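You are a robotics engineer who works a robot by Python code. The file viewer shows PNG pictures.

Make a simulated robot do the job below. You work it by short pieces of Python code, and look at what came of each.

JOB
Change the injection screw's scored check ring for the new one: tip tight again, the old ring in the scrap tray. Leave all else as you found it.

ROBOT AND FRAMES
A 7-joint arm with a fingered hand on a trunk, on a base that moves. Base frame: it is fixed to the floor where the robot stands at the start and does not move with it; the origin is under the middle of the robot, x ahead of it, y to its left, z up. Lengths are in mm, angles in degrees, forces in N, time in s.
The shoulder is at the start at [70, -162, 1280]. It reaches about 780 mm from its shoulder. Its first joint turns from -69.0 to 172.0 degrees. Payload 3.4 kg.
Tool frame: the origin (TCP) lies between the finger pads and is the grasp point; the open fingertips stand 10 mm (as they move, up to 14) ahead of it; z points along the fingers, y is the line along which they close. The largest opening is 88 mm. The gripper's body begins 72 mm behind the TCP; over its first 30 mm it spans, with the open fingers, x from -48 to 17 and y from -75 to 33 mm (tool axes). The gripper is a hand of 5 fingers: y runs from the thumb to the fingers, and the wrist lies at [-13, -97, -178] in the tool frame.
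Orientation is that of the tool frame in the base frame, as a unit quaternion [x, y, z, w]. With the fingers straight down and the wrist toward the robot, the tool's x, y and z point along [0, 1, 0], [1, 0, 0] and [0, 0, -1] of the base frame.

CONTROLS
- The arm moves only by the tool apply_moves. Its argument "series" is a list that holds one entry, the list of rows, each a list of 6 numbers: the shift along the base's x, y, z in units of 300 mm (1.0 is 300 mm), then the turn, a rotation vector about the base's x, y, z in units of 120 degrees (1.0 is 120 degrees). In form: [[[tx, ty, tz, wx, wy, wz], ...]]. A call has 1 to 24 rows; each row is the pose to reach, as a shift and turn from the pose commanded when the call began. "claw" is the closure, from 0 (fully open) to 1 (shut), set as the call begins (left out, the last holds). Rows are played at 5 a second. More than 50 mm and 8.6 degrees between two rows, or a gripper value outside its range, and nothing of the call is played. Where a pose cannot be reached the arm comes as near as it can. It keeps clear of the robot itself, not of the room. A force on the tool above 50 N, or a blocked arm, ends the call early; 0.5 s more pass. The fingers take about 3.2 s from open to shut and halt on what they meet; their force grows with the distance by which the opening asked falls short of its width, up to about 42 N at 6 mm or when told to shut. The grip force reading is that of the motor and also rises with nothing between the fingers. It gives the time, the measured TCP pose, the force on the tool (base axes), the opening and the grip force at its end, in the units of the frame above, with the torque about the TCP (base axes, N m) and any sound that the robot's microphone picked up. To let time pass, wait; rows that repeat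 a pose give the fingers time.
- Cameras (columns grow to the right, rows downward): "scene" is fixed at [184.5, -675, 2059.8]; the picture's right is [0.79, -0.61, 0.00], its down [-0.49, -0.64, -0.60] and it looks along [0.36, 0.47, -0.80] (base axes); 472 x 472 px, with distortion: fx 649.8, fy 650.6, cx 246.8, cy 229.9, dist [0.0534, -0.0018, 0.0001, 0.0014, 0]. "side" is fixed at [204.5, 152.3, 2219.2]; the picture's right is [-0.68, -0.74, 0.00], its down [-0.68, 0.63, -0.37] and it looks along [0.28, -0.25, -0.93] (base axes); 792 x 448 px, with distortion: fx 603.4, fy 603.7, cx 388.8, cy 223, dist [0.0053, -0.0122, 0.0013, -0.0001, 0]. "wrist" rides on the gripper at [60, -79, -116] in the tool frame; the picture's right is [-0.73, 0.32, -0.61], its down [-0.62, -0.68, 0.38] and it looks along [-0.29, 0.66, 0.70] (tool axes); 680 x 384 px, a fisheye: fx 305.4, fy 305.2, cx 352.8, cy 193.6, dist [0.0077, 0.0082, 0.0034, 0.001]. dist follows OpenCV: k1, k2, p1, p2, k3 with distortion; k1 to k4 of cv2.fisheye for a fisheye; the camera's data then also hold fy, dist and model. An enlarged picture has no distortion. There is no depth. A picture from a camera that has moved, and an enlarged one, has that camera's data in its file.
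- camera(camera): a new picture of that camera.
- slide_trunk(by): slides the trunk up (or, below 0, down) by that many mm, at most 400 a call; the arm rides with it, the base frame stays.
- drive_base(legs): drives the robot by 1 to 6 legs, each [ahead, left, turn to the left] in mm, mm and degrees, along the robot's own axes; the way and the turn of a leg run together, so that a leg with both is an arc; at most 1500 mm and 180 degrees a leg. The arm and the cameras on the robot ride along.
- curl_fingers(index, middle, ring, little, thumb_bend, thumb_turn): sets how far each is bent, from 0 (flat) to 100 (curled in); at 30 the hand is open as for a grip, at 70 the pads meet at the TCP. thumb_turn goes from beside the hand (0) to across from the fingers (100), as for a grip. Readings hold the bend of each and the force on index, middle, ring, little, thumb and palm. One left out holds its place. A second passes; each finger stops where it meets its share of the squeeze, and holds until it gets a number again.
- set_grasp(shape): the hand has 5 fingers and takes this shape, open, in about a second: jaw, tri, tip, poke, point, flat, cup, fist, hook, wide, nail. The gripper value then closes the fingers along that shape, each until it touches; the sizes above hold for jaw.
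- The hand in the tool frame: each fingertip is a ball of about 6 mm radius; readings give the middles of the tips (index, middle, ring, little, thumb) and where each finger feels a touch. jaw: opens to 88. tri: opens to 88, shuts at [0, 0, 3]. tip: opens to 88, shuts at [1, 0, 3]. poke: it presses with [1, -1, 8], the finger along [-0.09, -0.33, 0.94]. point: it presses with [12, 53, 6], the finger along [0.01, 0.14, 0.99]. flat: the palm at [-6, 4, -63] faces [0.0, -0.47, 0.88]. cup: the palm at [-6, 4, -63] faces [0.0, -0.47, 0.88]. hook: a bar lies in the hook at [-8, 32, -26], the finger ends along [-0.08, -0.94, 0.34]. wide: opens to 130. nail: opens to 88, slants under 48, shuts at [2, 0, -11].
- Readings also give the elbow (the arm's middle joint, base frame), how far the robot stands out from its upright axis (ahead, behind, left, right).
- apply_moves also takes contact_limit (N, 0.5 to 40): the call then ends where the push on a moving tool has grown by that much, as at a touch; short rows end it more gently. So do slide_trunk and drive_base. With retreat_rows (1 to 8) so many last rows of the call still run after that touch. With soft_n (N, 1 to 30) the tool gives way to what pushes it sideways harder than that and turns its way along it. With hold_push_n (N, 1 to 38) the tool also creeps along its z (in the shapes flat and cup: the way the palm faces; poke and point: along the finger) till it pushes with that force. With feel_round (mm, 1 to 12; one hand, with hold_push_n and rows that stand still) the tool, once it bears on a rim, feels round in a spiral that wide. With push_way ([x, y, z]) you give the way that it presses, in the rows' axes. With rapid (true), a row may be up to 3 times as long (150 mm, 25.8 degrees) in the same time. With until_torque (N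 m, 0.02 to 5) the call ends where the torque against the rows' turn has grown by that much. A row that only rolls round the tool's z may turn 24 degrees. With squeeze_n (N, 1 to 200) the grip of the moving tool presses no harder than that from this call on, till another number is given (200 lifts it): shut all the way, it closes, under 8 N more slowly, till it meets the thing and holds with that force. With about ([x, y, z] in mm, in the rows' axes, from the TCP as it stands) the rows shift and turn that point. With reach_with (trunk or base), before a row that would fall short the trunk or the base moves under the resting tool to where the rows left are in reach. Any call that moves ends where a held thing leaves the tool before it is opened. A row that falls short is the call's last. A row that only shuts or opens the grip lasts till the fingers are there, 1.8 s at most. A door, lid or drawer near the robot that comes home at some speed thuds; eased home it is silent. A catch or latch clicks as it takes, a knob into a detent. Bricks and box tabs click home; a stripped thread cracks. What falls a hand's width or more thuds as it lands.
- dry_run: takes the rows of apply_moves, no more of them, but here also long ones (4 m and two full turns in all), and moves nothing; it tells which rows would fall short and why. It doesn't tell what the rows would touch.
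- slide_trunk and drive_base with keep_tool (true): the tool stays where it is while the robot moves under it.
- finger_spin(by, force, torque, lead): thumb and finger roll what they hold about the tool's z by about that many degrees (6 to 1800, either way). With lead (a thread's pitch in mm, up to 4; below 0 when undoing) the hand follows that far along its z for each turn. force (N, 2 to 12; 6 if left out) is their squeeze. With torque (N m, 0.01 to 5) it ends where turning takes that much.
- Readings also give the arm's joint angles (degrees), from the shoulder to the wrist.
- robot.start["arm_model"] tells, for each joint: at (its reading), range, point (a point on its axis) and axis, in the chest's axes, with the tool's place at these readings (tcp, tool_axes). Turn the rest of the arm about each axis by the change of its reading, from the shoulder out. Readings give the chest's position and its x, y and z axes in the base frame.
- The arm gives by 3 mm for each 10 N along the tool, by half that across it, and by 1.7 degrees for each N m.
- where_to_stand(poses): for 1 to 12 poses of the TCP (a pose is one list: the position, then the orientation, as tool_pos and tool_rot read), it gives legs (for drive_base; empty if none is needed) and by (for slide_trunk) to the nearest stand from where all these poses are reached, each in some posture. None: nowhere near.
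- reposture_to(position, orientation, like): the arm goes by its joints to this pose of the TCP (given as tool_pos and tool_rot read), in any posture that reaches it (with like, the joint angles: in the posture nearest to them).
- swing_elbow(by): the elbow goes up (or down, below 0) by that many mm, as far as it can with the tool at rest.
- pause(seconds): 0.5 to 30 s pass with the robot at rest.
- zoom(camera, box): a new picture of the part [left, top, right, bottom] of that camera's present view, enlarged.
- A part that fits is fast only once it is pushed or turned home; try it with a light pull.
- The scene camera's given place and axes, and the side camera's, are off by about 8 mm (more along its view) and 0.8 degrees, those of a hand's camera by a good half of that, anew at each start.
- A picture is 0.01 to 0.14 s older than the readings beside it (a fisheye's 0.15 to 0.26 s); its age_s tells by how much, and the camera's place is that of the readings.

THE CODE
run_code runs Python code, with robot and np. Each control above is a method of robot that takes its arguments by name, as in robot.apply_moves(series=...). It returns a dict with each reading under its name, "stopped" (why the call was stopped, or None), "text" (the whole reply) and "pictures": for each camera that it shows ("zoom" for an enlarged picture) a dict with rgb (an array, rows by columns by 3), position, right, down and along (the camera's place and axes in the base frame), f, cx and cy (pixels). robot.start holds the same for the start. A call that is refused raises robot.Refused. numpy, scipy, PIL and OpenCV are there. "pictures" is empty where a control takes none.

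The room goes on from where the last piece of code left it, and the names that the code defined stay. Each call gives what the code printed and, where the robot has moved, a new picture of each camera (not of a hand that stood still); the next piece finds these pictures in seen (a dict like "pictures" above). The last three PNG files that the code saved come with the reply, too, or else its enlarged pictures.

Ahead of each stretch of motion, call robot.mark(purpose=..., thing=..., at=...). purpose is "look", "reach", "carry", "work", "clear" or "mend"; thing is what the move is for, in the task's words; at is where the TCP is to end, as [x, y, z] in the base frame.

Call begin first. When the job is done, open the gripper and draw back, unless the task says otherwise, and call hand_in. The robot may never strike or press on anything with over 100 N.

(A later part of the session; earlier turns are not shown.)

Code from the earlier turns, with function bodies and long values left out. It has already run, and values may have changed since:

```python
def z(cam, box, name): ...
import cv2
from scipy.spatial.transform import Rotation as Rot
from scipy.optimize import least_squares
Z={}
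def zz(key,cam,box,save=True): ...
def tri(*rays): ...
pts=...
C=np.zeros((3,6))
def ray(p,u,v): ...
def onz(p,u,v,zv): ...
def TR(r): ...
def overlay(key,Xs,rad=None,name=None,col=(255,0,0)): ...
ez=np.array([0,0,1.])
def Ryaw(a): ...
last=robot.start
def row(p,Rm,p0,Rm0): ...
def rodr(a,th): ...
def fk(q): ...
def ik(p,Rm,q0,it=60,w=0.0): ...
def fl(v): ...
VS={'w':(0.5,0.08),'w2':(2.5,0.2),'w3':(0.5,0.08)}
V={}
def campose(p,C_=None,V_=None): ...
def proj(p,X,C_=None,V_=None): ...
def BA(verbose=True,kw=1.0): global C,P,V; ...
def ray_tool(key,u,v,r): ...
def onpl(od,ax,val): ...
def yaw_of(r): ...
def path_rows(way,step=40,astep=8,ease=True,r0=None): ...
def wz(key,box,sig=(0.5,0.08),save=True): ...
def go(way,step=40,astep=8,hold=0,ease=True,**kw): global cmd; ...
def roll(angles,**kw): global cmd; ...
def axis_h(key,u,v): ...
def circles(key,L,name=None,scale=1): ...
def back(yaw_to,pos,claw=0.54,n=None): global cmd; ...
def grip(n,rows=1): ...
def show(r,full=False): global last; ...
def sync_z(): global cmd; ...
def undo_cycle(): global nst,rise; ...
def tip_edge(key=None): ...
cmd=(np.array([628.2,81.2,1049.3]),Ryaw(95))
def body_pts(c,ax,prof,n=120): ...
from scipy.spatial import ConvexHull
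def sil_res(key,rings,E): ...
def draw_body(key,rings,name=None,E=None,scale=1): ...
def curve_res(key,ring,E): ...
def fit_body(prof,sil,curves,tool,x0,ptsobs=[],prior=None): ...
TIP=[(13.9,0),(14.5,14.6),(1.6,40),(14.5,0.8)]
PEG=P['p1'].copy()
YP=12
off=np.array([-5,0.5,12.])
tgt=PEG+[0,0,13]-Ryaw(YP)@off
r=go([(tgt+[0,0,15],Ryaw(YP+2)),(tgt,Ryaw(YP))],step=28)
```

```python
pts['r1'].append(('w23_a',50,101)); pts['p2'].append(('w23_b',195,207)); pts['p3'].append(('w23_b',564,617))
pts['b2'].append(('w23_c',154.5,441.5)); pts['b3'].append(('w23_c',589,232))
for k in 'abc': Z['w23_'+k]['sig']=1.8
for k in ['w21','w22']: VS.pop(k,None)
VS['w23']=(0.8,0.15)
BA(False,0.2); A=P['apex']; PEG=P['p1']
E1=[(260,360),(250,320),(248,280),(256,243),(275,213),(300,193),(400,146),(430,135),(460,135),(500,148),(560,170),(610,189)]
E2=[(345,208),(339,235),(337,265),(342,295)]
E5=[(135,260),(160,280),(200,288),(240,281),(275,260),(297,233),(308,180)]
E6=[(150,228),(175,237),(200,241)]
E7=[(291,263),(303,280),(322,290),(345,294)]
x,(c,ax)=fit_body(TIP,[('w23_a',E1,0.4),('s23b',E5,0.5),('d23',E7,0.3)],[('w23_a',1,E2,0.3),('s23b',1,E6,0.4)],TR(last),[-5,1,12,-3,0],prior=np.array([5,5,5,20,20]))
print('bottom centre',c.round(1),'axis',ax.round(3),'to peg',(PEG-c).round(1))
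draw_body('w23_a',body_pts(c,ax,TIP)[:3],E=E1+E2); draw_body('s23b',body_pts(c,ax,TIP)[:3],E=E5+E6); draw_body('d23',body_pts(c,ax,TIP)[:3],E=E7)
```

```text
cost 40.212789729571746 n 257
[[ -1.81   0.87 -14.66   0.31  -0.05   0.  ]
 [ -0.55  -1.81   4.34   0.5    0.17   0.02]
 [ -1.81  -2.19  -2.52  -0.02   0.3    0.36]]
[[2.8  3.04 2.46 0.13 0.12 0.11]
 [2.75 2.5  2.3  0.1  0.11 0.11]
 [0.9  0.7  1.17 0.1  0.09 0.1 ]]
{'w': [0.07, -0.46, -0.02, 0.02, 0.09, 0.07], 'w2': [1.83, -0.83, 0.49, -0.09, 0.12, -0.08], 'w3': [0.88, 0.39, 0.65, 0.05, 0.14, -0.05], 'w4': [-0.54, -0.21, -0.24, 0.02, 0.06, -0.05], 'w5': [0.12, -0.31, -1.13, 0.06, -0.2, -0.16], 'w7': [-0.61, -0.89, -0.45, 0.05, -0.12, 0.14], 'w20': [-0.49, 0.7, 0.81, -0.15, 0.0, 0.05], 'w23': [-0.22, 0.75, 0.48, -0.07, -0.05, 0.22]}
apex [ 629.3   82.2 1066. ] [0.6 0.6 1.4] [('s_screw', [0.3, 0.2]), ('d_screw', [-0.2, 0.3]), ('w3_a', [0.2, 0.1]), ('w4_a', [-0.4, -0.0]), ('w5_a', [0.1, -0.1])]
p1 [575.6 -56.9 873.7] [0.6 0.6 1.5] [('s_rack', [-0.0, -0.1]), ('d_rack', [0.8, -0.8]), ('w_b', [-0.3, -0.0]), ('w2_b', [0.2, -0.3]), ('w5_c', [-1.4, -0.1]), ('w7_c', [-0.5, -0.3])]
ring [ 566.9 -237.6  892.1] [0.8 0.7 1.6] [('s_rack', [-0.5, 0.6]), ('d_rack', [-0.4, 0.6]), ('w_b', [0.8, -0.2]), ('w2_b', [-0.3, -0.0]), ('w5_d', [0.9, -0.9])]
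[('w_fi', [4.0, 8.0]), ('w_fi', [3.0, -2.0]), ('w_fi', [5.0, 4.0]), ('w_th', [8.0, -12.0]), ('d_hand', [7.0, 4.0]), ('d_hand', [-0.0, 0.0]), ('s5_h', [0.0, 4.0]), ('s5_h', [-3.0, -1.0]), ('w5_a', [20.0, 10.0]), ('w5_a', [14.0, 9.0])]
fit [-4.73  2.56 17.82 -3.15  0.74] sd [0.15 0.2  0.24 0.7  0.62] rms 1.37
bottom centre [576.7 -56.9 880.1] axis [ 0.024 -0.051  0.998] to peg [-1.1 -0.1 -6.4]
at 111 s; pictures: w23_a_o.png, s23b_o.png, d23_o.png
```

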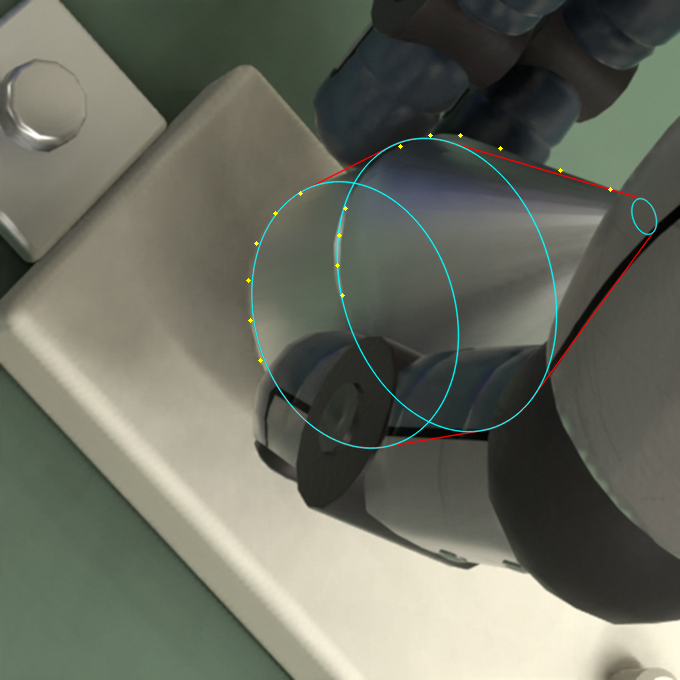

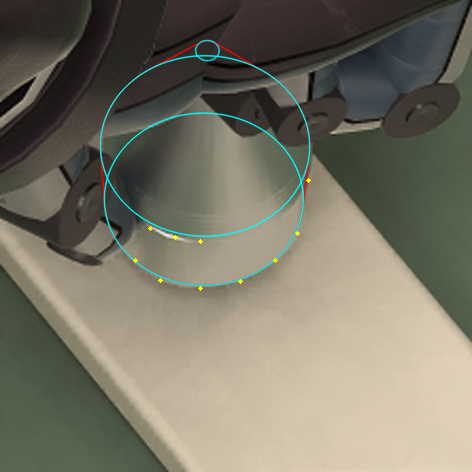

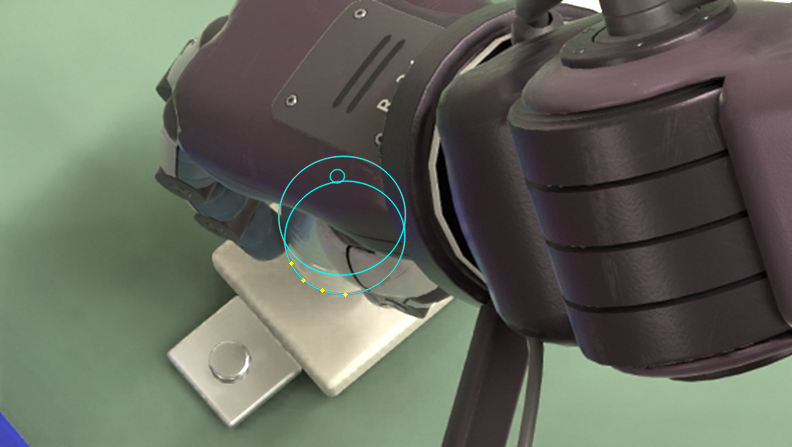

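```python
def refine_edges(key,E,rings,span=5):
    """snap hand-picked points to the strongest colour edge along the hull normal"""
    uv=proj(Z[key],np.concatenate(rings),C,V); H=ConvexHull(uv); im=cv2.GaussianBlur(Z[key]['rgb'].astype(np.float32),(0,0),0.8); out=[]
    for e in np.array(E,float):
        n=H.equations[np.argmax(H.equations[:,:2]@e+H.equations[:,2]),:2]; s=np.arange(-span,span+.01,.25); tt=np.array([-n[1],n[0]])
        pr=np.mean([cv2.remap(im,*[(e[i]+k*tt[i]+s*n[i]).astype(np.float32)[:,None] for i in (0,1)],cv2.INTER_LINEAR)[:,0] for k in (-2,-1,0,1,2)],0)
        gr=np.linalg.norm(pr[4:]-pr[:-4],axis=1); out.append(tuple(e+n*s[2:-2][np.argmax(gr)]))
    return out
Ea=[(u/2,v/2) for u,v in [(510,575),(480,640),(474,700),(490,790),(530,865),(600,930),(700,957),(770,948),(850,922),(920,910),(975,875),(1000,840),(1050,750),(1100,655),(1100,483),(1000,452),(900,420),(830,402),(780,402),(720,420),(670,450),(600,487)]]
Ha=[(u/2,v/2) for u,v in [(620,740),(640,785),(665,825),(700,862),(655,458),(635,490)]]
Eb=[(u/2,v/2) for u,v in [(300,245),(310,215),(350,160),(565,230),(500,160),(330,390),(380,432),(440,442),(500,428),(550,392),(570,350),(308,320)]]
Hb=[(195,179),(212,182)]
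rg=body_pts(A-40*ez,ez,TIP); Ea=refine_edges('w5_a',Ea,rg); Eb=refine_edges('s_tip',Eb,rg,3)
def prof(p): return [(p[0],p[1]),(p[2],p[3]),(1.6,0),(p[4],p[5])]
def rs(p):
    rg=body_pts(A,ez,prof(p))
    return np.concatenate([sil_res('w5_a',rg,Ea),sil_res('s_tip',rg,Eb)*1.5,curve_res('w5_a',rg[1],Ha),curve_res('s_tip',rg[1],Hb),(p-p0)/3])
p0=np.array([14.3,-40,14.3,-26,14.5,-24.]); s=least_squares(rs,p0); print(s.x.round(2),s.fun.round(1))
draw_body('w5_a',body_pts(A,ez,prof(s.x)),E=Ea+Ha,scale=2)
TIP=[(r_,h-s.x[1]) for r_,h in prof(s.x)]; print(TIP)
rg=body_pts(c,ax,TIP); E1r=refine_edges('w23_a',E1,rg,3); E5r=refine_edges('s23b',E5,rg,3)
x,(c,ax)=fit_body(TIP,[('w23_a',E1r,0.6),('s23b',E5r,0.6),('d23',E7,0.3)],[('w23_a',1,E2,0.3),('s23b',1,E6,0.4)],TR(last),[-5,1,12,-3,0],prior=np.array([5,5,5,20,20]))
print('bottom centre',c.round(1),'axis',ax.round(3),'to peg',(PEG-c).round(1))
draw_body('w23_a',body_pts(c,ax,TIP),E=E1r+E2); draw_body('s23b',body_pts(c,ax,TIP),E=E5r+E6)
```

```text
[ 13.96 -41.22  14.44 -27.18  14.58 -24.43] [-0.9 -0.8 -0.5  0.6  1.9 -1.1 -2.  -0.2 -0.8 -0.5 -0.2  0.5 -2.4  0.  -0.1  2.3  0.2  0.6 -0.6 -0.6 -0.3  1.9  2.8  3.3  3.6 -2.5 -7.2  0.3  1.3  0.8 -0.8
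 -1.9  0.9  3.5 -0.6 -0.1  0.4 -0.2  1.  -1.4  0.6  1.2 -0.1 -0.4  0.  -0.4  0.  -0.1]
[(np.float64(13.958514864729333), np.float64(0.0)), (np.float64(14.435998471377719), np.float64(14.039516183054207)), (1.6, np.float64(41.21751520762313)), (np.float64(14.576025665529725), np.float64(16.790680128345716))]
fit [-4.56  2.49 18.29 -4.96  1.04] sd [0.11 0.15 0.18 0.59 0.5 ] rms 0.76
bottom centre [576.6 -56.7 879.6] axis [ 0.036 -0.081  0.996] to peg [-1.  -0.2 -5.9]
at 111 s; pictures: w5_a_o.png, w23_a_o.png, s23b_o.png
```

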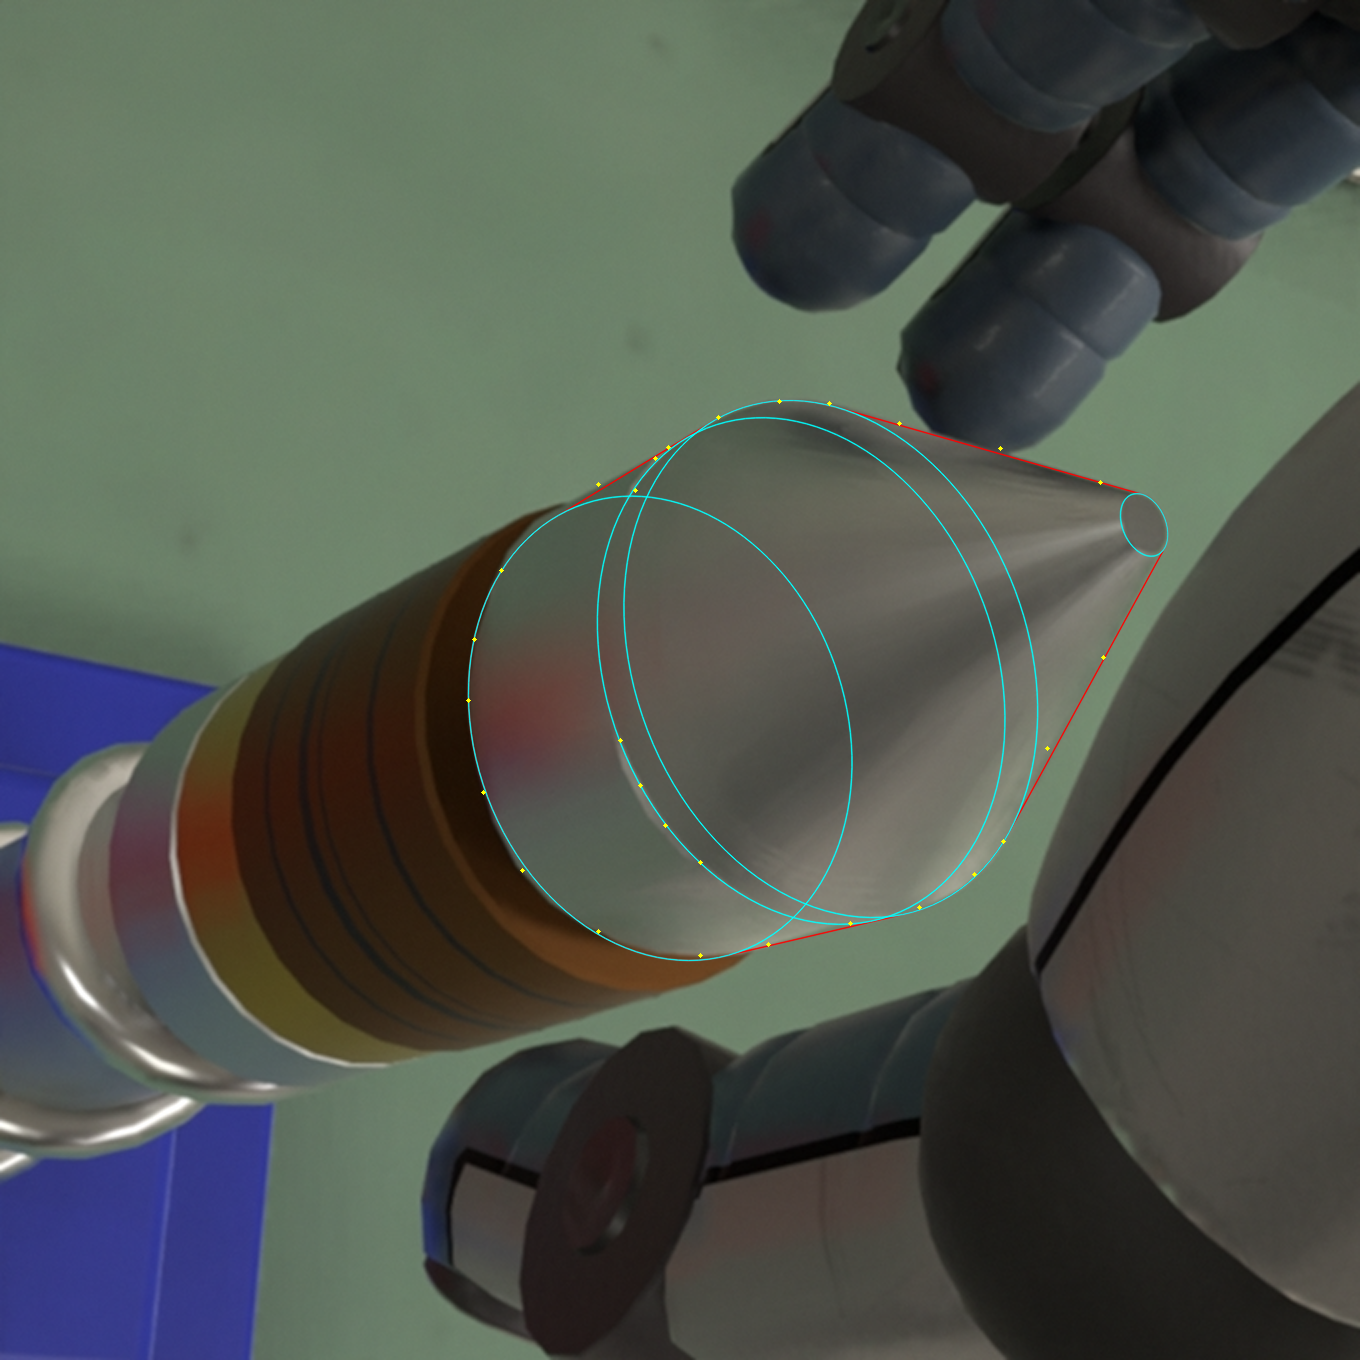

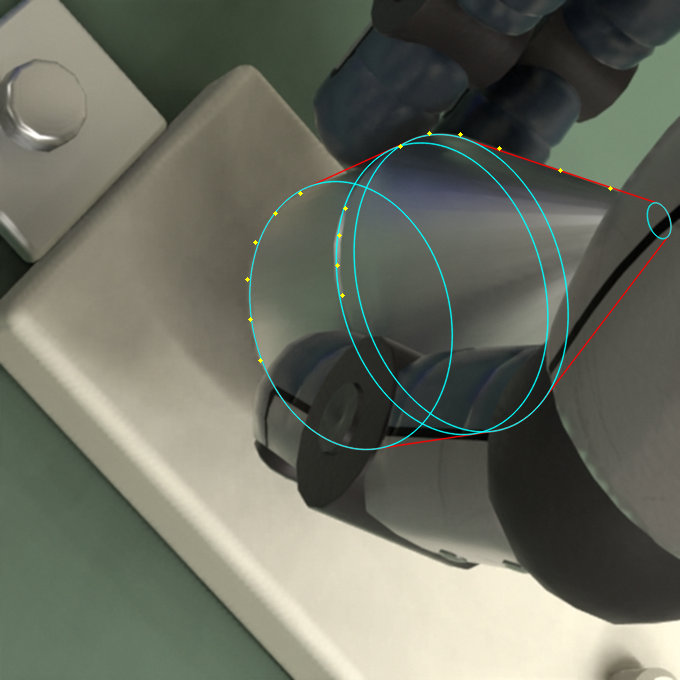

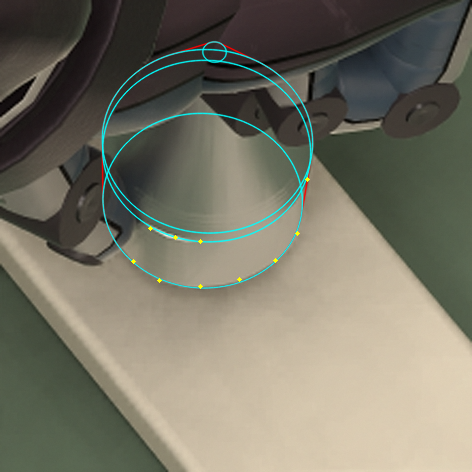

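```python
def align(c,ax,goal,frac=1.0):
    """commanded pose that brings the held thing's point c to goal, its axis upright"""
    rv=np.cross(ax,ez)*frac; Rc=Rot.from_rotvec(rv).as_matrix()
    return np.array(goal)+Rc@(cmd[0]-c), Rc@cmd[1]
p1_,R1_=align(c,ax,PEG+[0,0,2.5],0.9)
r=go([(p1_,R1_),(p1_-[0,0,10],R1_)],step=2.0,astep=2.0,ease=False,contact_limit=4)
print('expected seat z',p1_[2]-2.5-5.7, p1_)
wz('w24_a',[280,205,400,325]); zz('s24','scene',[204,275,234,305],False)
draw_body('s24',body_pts(PEG-[0,0,5.7],ez,TIP))
```

```text
t=112.7 stop=None pos=[571.7, -50.7, 885.4] yaw=12.0 tilt=[ 1.8 -4.1] F=[0.7, -0.1, 1.0] T=[0.0, -0.01, -0.01] w=19.5 gf=10.1 touch: [[4.4, 10.2, 3.3], [-6.3, 14.9, 3.6], -, -, [-1.1, -13.4, 1.8]]
expected seat z 886.2506969145344 [572.56172431 -51.11663209 894.45069691]
at 113 s; pictures: scene, wrist, side, w24_a.png, s24_o.png
```

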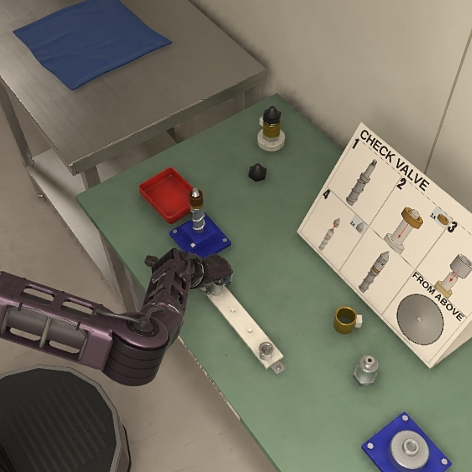

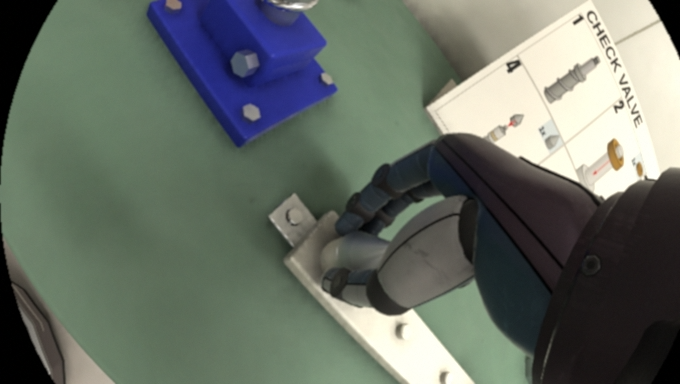

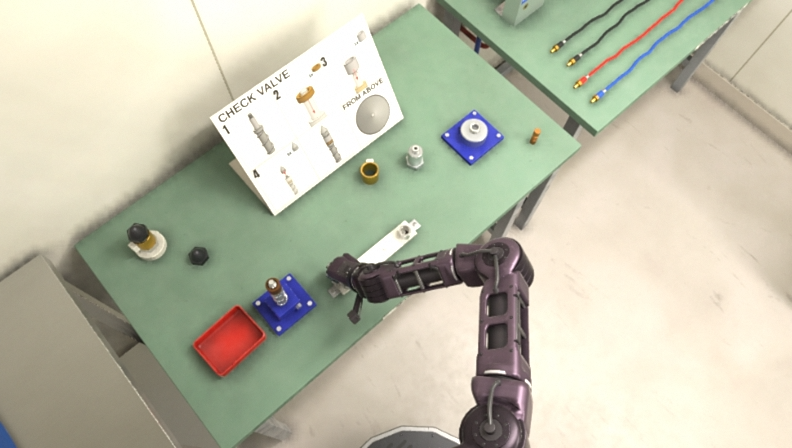

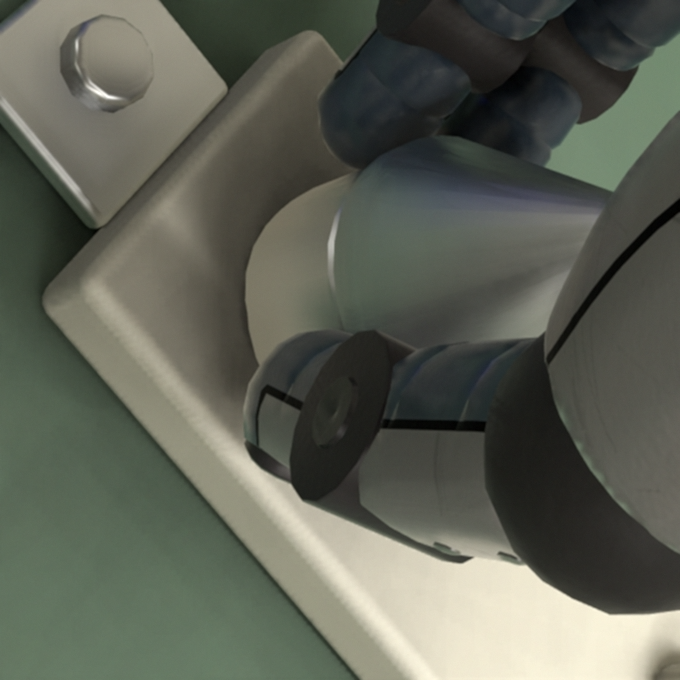

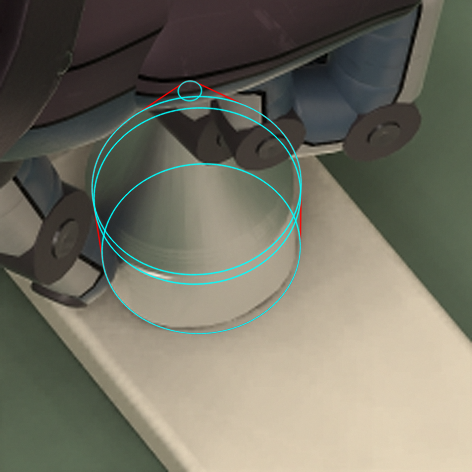

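```python
def release(claw=0.5):
    r=robot.apply_moves(series=[[[0]*6]],claw=claw); show(r); return r
robot.mark(purpose='clear',thing='screw tip',at=fl((cmd[0]+[0,0,60]).round(0)))
r=release(0.48)
wz('w25_a',[280,205,400,325])
AXY=np.array([629.0,81.9]); YR=20
robot.mark(purpose='reach',thing='scored check ring',at=fl([*AXY,1014]))
p0_=cmd[0]
r=go([(p0_+[2,-4,55],Ryaw(13)),([580,-45,1010],Ryaw(15)),([592,-10,1060],Ryaw(17)),([615,50,1075],Ryaw(19)),([627,77,1068],Ryaw(YR)),([*AXY,1048],Ryaw(YR)),([*AXY,1017],Ryaw(YR))],step=26)
wz('w26_a',[280,195,410,325],save=False); circles('w26_a',[(A-27.5*ez,5),(A-45*ez,15),(A-69*ez,15)])
zz('s26','scene',[200,265,240,305],False); draw_body('s26',body_pts(PEG-[0,0,5],ez,TIP))
```

```text
t=114.2 stop=None pos=[570.8, -50.3, 883.3] yaw=12.0 tilt=[ 1.7 -4.1] F=[0.3, 0.1, 0.1] T=[-0.04, 0.02, 0.0] w=46.7 gf=0.1 mean force: [0.47, -0.02, 0.42]
t=117.4 stop=None pos=[629.4, 82.5, 1015.5] yaw=20.1 tilt=[-0.2 -0. ] F=[1.1, -0.6, -0.5] T=[-0.05, -0.05, -0.02] w=46.7 gf=0.0
at 117 s; pictures: scene, wrist, side, w25_a.png, w26_a_o.png, s26_o.png
```

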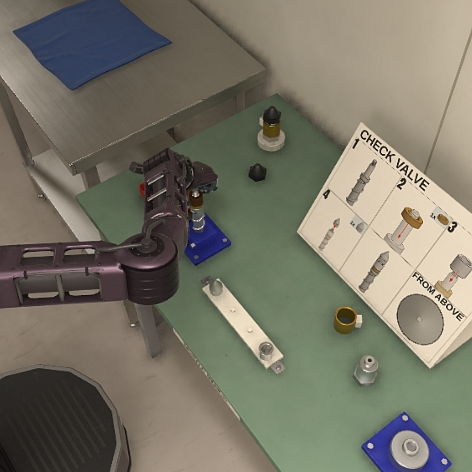

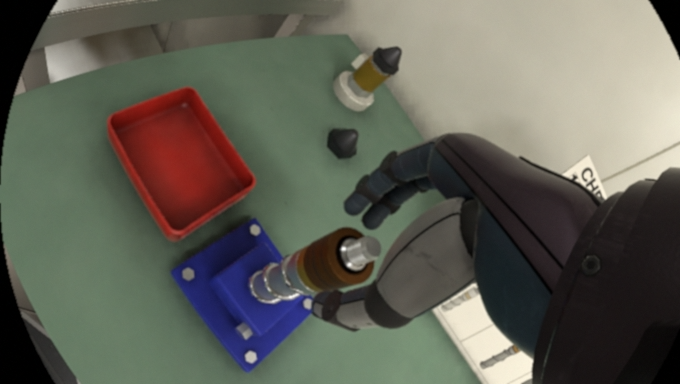

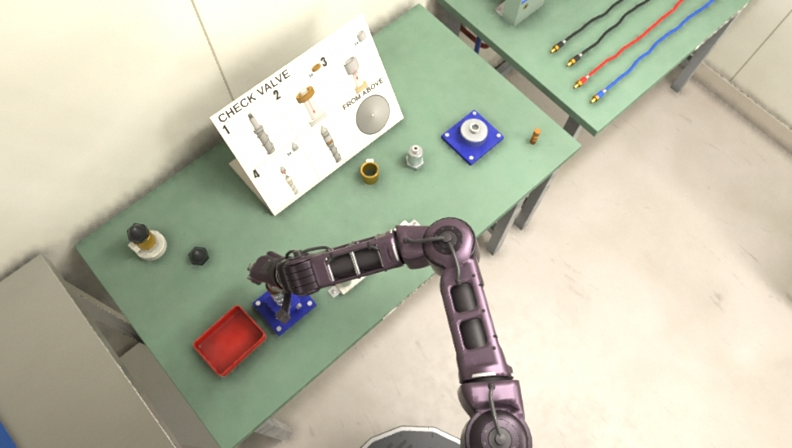

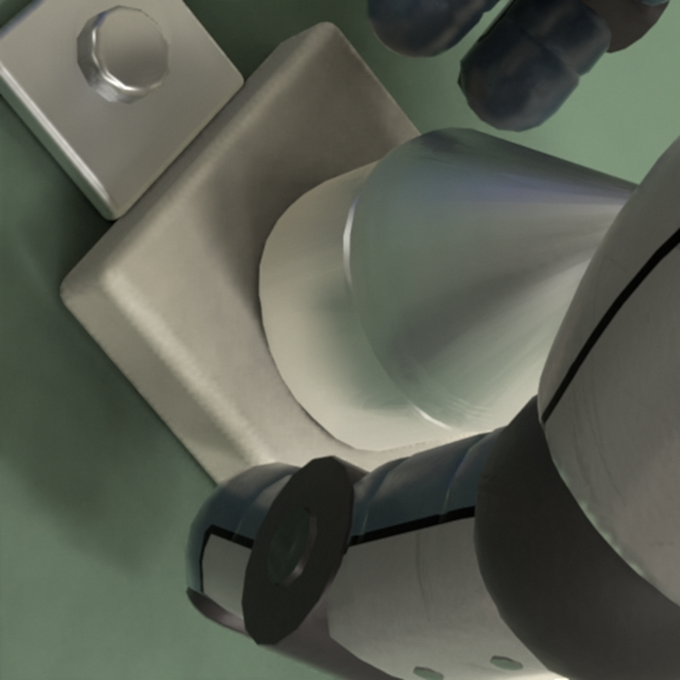

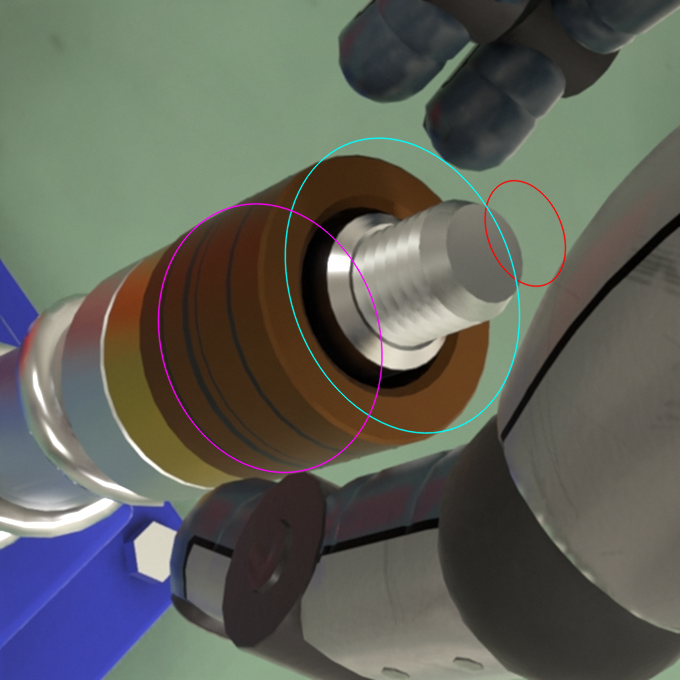

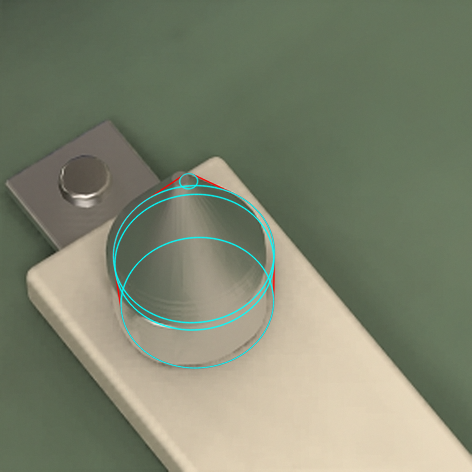

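```python
r=go([([628.7,81.6,1014],Ryaw(YR))],hold=4,claw=0.8,squeeze_n=10)
print(r['bend'],r['finger forces'],r['fingertips'])
wz('w27_a',[280,195,410,325],save=False); circles('w27_a',[(A-27.5*ez,5),(A-45*ez,15),(A-69*ez,15)])
zz('s27','scene',[172,175,222,225])
```

```text
t=118.9 stop=None pos=[627.6, 81.0, 1014.3] yaw=20.0 tilt=[ 0.  -0.2] F=[0.8, 0.3, 0.8] T=[-0.02, -0.01, 0.0] w=23.2 gf=7.3 mean force: [-0.09, 0.03, 0.05] | touch: [[4.1, 12.9, 2.7], [-6.2, 14.0, 3.2], -, -, [0.3, -14.7, 2.8]]
[60.0, 60.0, 100.0, 100.0, 59.0, 100.0] [3.0, 3.3, 0.1, 0.0, 5.6, 0.1] [[7.6, 17.0, 3.3], [-7.1, 16.9, 2.7], [-21.1, -5.9, -51.9], [-29.7, -5.3, -57.3], [0.1, -19.4, 2.9]]
at 119 s; pictures: scene, wrist, side, w27_a_o.png, s27.png
```

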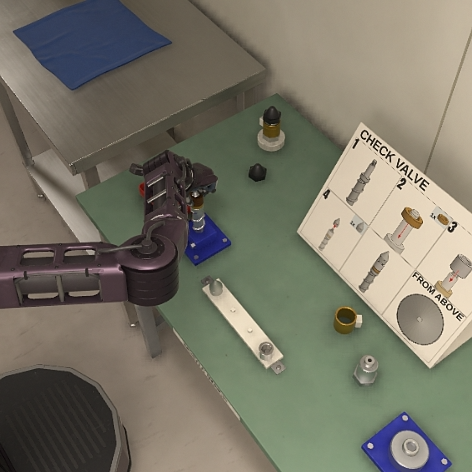

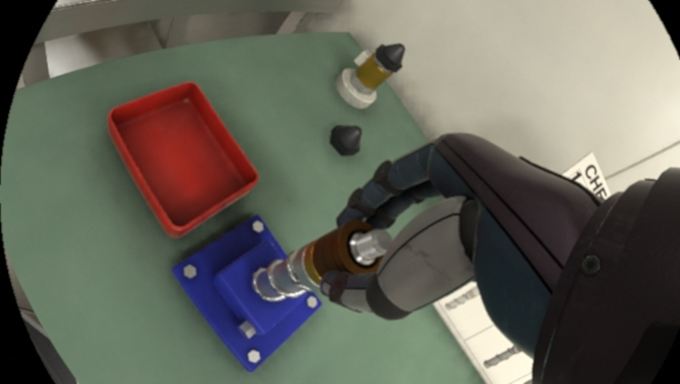

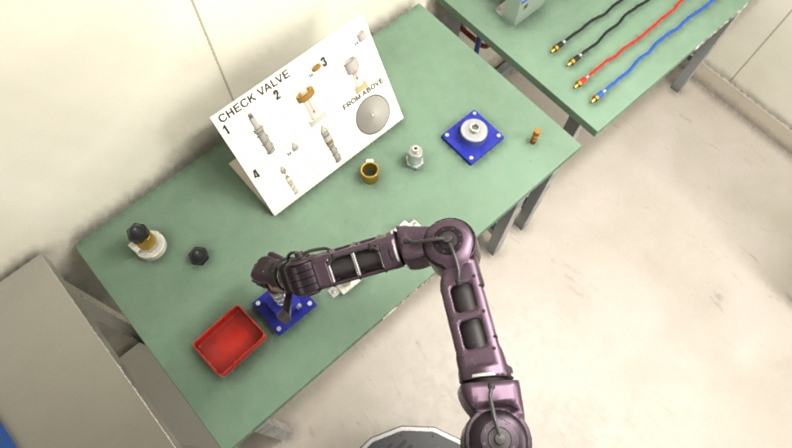

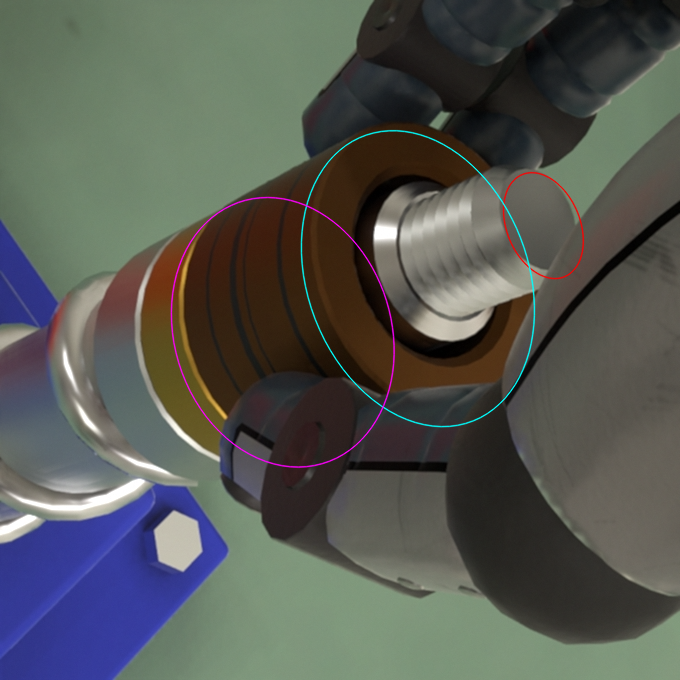

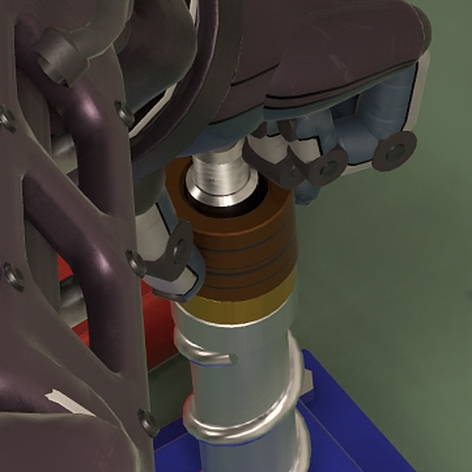

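```python
tc=[tri(ray(Z['s_tray'],*a),ray(Z['d_tray'],*b))[0] for a,b in [((240,56),(215,245)),((53,165),(350,397)),((230,350),(567,198))]]
tray=(tc[0]+tc[2])/2; print(np.round(tc,1),tray)
robot.mark(purpose='carry',thing='scored check ring',at=fl([round(tray[0]),round(tray[1]),878]))
r=go([([628.7,81.6,1066],Ryaw(YR))],step=8,contact_limit=6)
print(r['bend'],r['finger forces'])
wz('w28_a',[250,195,410,325]); zz('s28','scene',[172,165,222,215])
```

```text
[[686.8 286.5 888.2]
 [593.1 282.  889.6]
 [597.7 159.2 888.9]] [642.28967202 222.84149064 888.53356187]
t=121.4 stop=None pos=[628.7, 82.3, 1066.2] yaw=20.0 tilt=[ 0.  -0.2] F=[0.2, -0.1, -1.5] T=[0.02, 0.0, 0.04] w=22.9 gf=9.9 touch: [[5.8, 13.7, 2.9], [-7.6, 14.7, 3.6], -, -, [-0.5, -14.9, 1.8]]
[61.0, 60.0, 100.0, 100.0, 59.0, 100.0] [4.3, 5.3, 0.0, 0.0, 9.7, 0.0]
at 121 s; pictures: scene, wrist, side, w28_a.png, s28.png
```

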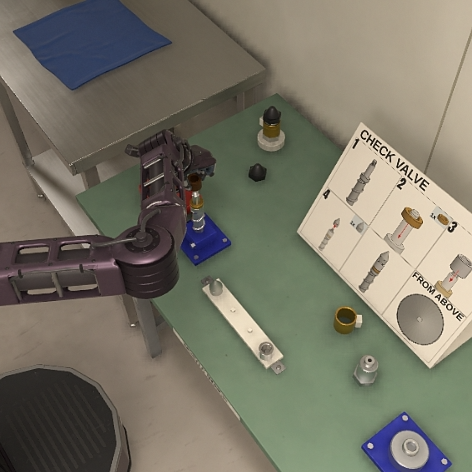

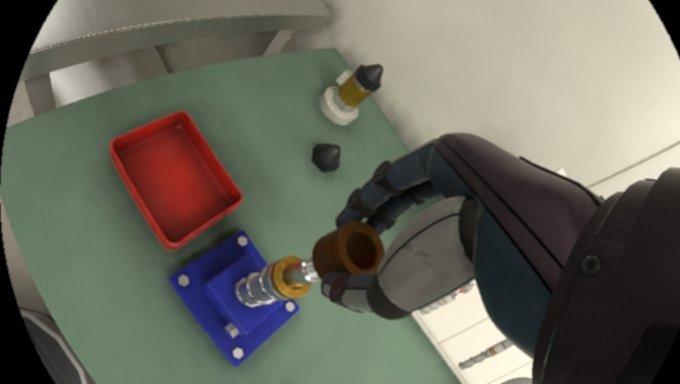

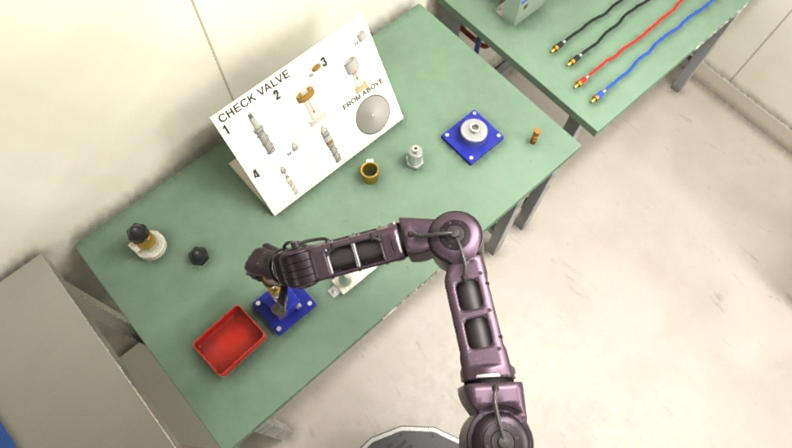

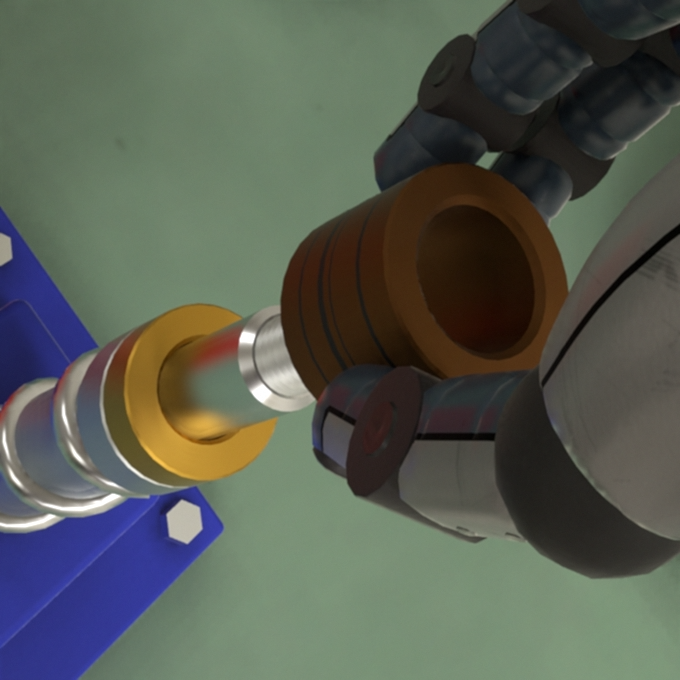

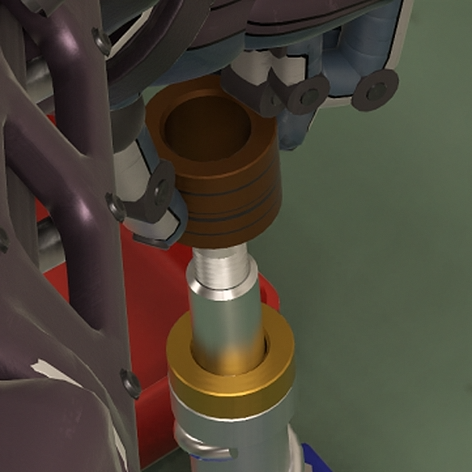

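```python
way=[([630,100,1073],Ryaw(YR)),([635,170,1065],Ryaw(YR)),([639,210,1020],Ryaw(YR)),([640,220,960],Ryaw(YR)),([640,220,892],Ryaw(YR))]
d=robot.dry_run(series=[[row(p,Rm,*cmd) for p,Rm in way]+[row([640,220,875],Ryaw(YR),*cmd)]]); print(d['text'][:200])
if d['text'].startswith('every'):
    r=go(way,step=32)
    if not r['stopped']:
        r=go([([640,220,874],Ryaw(YR))],step=2.5,ease=False,contact_limit=2.5)
wz('w29_a',[220,165,420,335])
```

```text
every row is in reach
fingertips at the last pose, as now bent (base frame): [[652.0, 233.0, 871.0], [658.0, 219.0, 871.0], [643.0, 200.0, 929.0], [646.0, 190.0, 933.0], [622.0, 214.0, 872.0]]
t=124.0 stop=None pos=[639.5, 220.8, 891.3] yaw=20.1 tilt=[-0.   0.2] F=[0.4, 0.4, -0.3] T=[0.01, 0.0, -0.01] w=22.9 gf=10.0 touch: [[5.9, 12.2, 2.7], [-6.9, 13.6, 2.5], -, -, [-1.4, -15.1, 2.0]]
t=126.1 stop=stopped in row 8: the force on the tool changed by as much as was asked; the commanded pose now lies on the row's line, as far along as the tool got pos=[639.2, 222.4, 878.9] yaw=20.1 tilt=[-0.   0.2] F=[0.3, 0.3, -0.2] T=[-0.02, 0.0, 0.01] w=23.3 gf=9.9 touch: [[4.9, 12.4, 1.9], [-7.6, 14.3, 2.4], -, -, [-0.2, -15.2, 2.4]] | stopped in row 8: the force on the tool changed by as much as was asked; the commanded pose now lies on the row's line, as far along as the tool got
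!! stopped; cmd resynced
at 126 s; pictures: scene, wrist, side, w29_a.png
```

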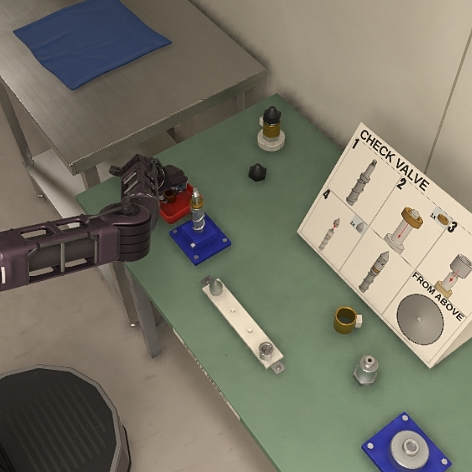

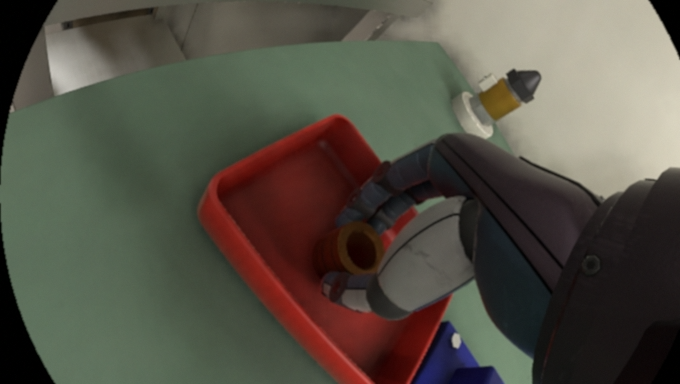

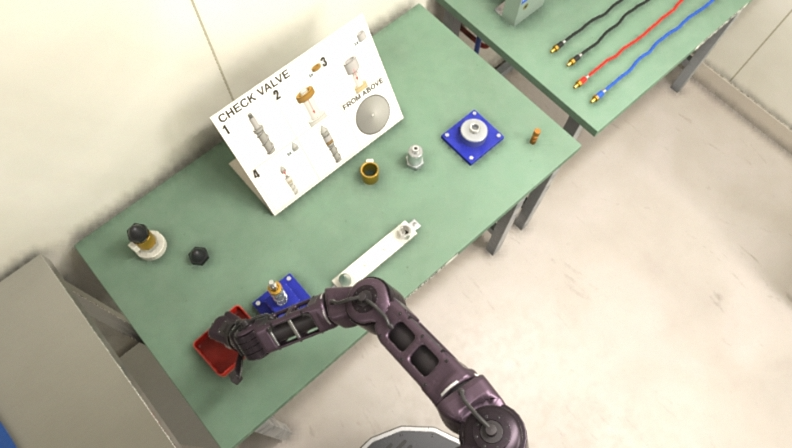

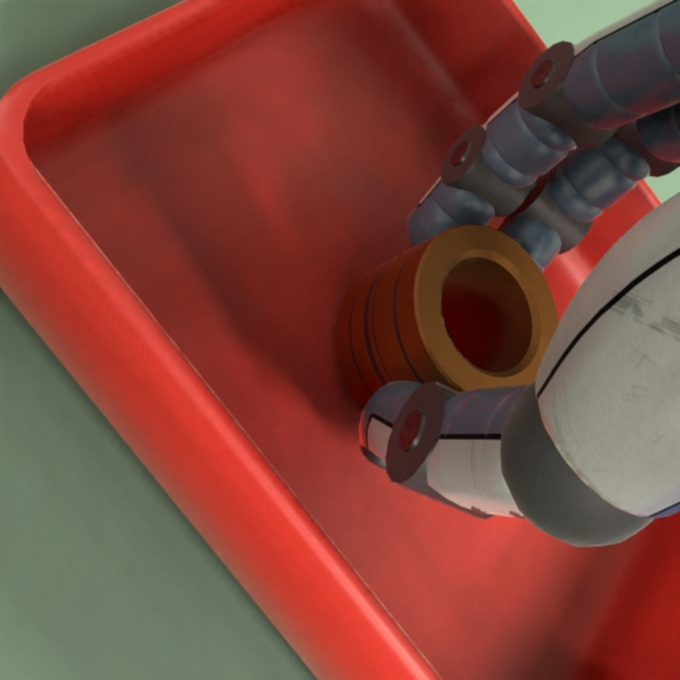

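```python
cmd=(np.array([640,220,878.9]),Ryaw(YR))
robot.mark(purpose='clear',thing='scored check ring',at=[640,220,960])
r=release(0.54)
G=P['ring']
robot.mark(purpose='reach',thing='new check ring',at=fl((G-[0,0,7]).round(0)))
gx,gy=G[0],G[1]-0.5
way=[([640,220,960],Ryaw(YR)),([628,195,1045],Ryaw(YR)),([598,110,1082],Ryaw(YR)),([578,-20,1060],Ryaw(YR)),([570,-170,985],Ryaw(YR)),([gx,gy+6,937],Ryaw(YR)),([gx,gy,915],Ryaw(YR)),([gx,gy,892],Ryaw(YR))]
d=robot.dry_run(series=[[row(p,Rm,*cmd) for p,Rm in way]]); print(d['text'][:200])
if d['text'].startswith('every'):
    r=go(way,step=32,hold=1,claw=0.48)
wz('w30_a',[280,195,410,325],save=False); circles('w30_a',[(G,15),(G,10),(G-24*ez,15)])
zz('s30','scene',[238,322,298,382]); zz('d30','side',[180,260,340,385])
```

```text
t=127.4 stop=None pos=[639.5, 219.5, 878.5] yaw=20.1 tilt=[-0.   0.2] F=[0.2, 0.4, -0.4] T=[-0.01, 0.0, 0.0] w=40.8 gf=0.1 mean force: [0.06, 0.14, 0.24]
every row is in reach
fingertips at the last pose, as now bent (base frame): [[589.0, -222.0, 889.0], [593.0, -235.0, 889.0], [568.0, -259.0, 940.0], [569.0, -268.0, 945.0], [541.0, -247.0, 889.0]]
t=132.8 stop=None pos=[567.5, -237.1, 891.8] yaw=20.1 tilt=[-0.   0.2] F=[0.0, -1.3, -0.4] T=[0.02, -0.02, 0.05] w=45.7 gf=0.0
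at 133 s; pictures: scene, wrist, side, w30_a_o.png, s30.png, d30.png
```

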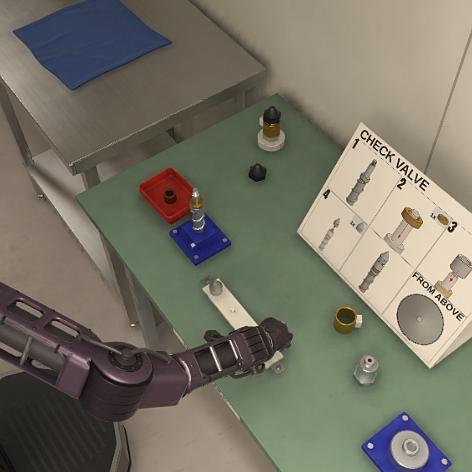

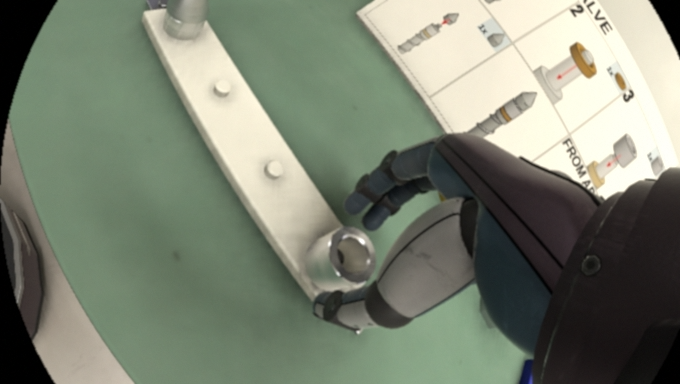

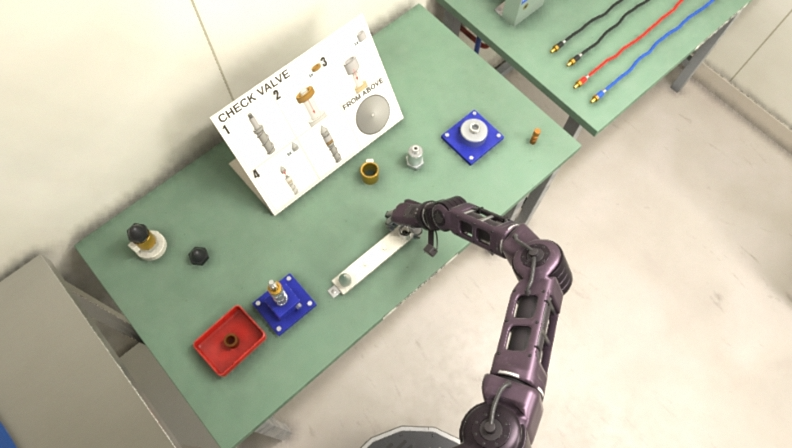

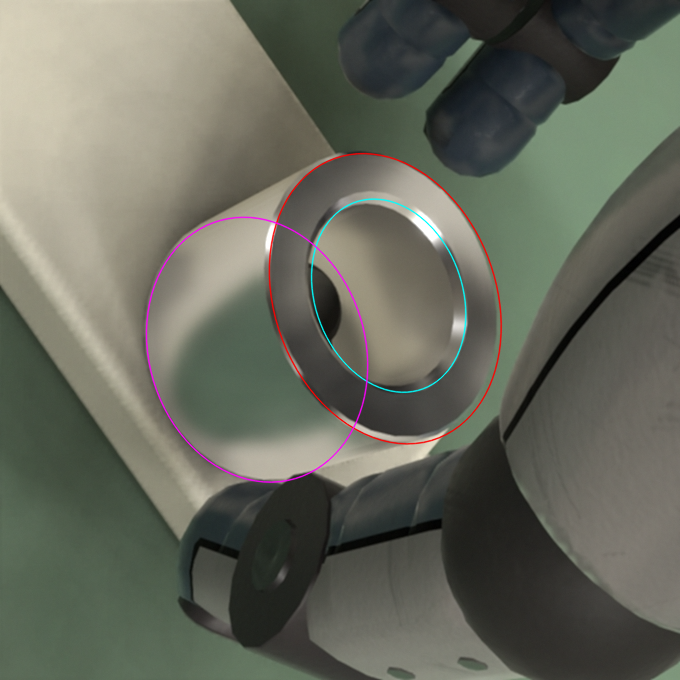

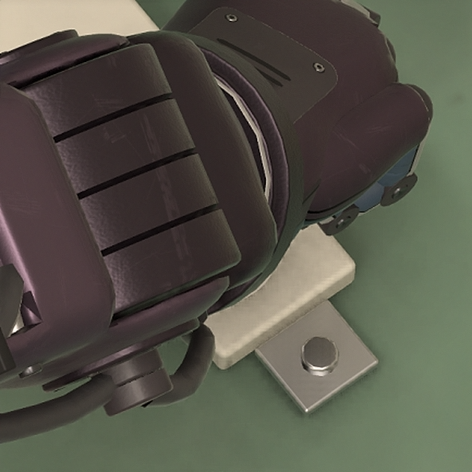

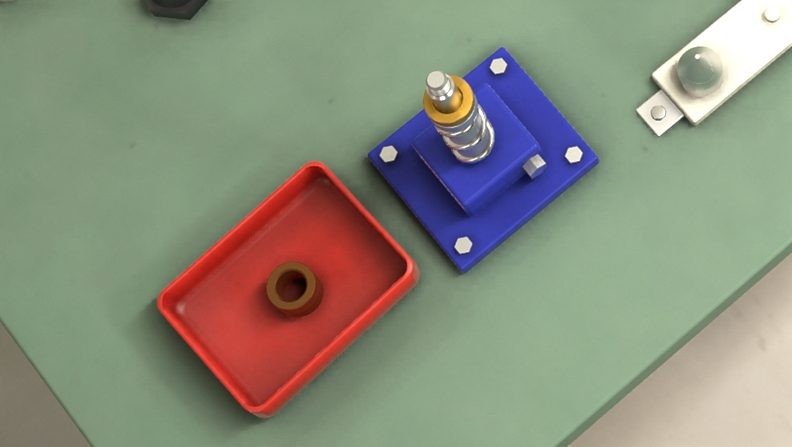

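```python
r=go([(cmd[0]+[-0.5,-0.2,-7],Ryaw(YR))],hold=5,claw=0.8,squeeze_n=10)
print(r['bend'],r['finger forces'],r['fingertips'])
wz('w31_a',[280,195,410,325],save=False); circles('w31_a',[(G,15),(G,10),(G-24*ez,15)])
```

```text
t=134.3 stop=None pos=[565.6, -237.4, 883.2] yaw=20.1 tilt=[-0.   0.2] F=[0.5, -0.3, -0.3] T=[-0.02, 0.03, 0.02] w=24.1 gf=9.8 mean force: [0.13, -0.09, 0.27] | touch: [[5.9, 13.3, 3.7], [-5.0, 13.9, 2.5], -, -, [0.2, -13.9, 2.0]]
[61.0, 60.0, 100.0, 100.0, 59.0, 100.0] [4.2, 5.0, 0.0, 0.0, 8.2, 0.0] [[7.1, 17.2, 2.4], [-6.7, 18.5, 3.0], [-19.9, -6.2, -52.4], [-30.1, -7.4, -56.8], [0.1, -18.9, 2.5]]
at 134 s; pictures: scene, wrist, side, w31_a_o.png
```

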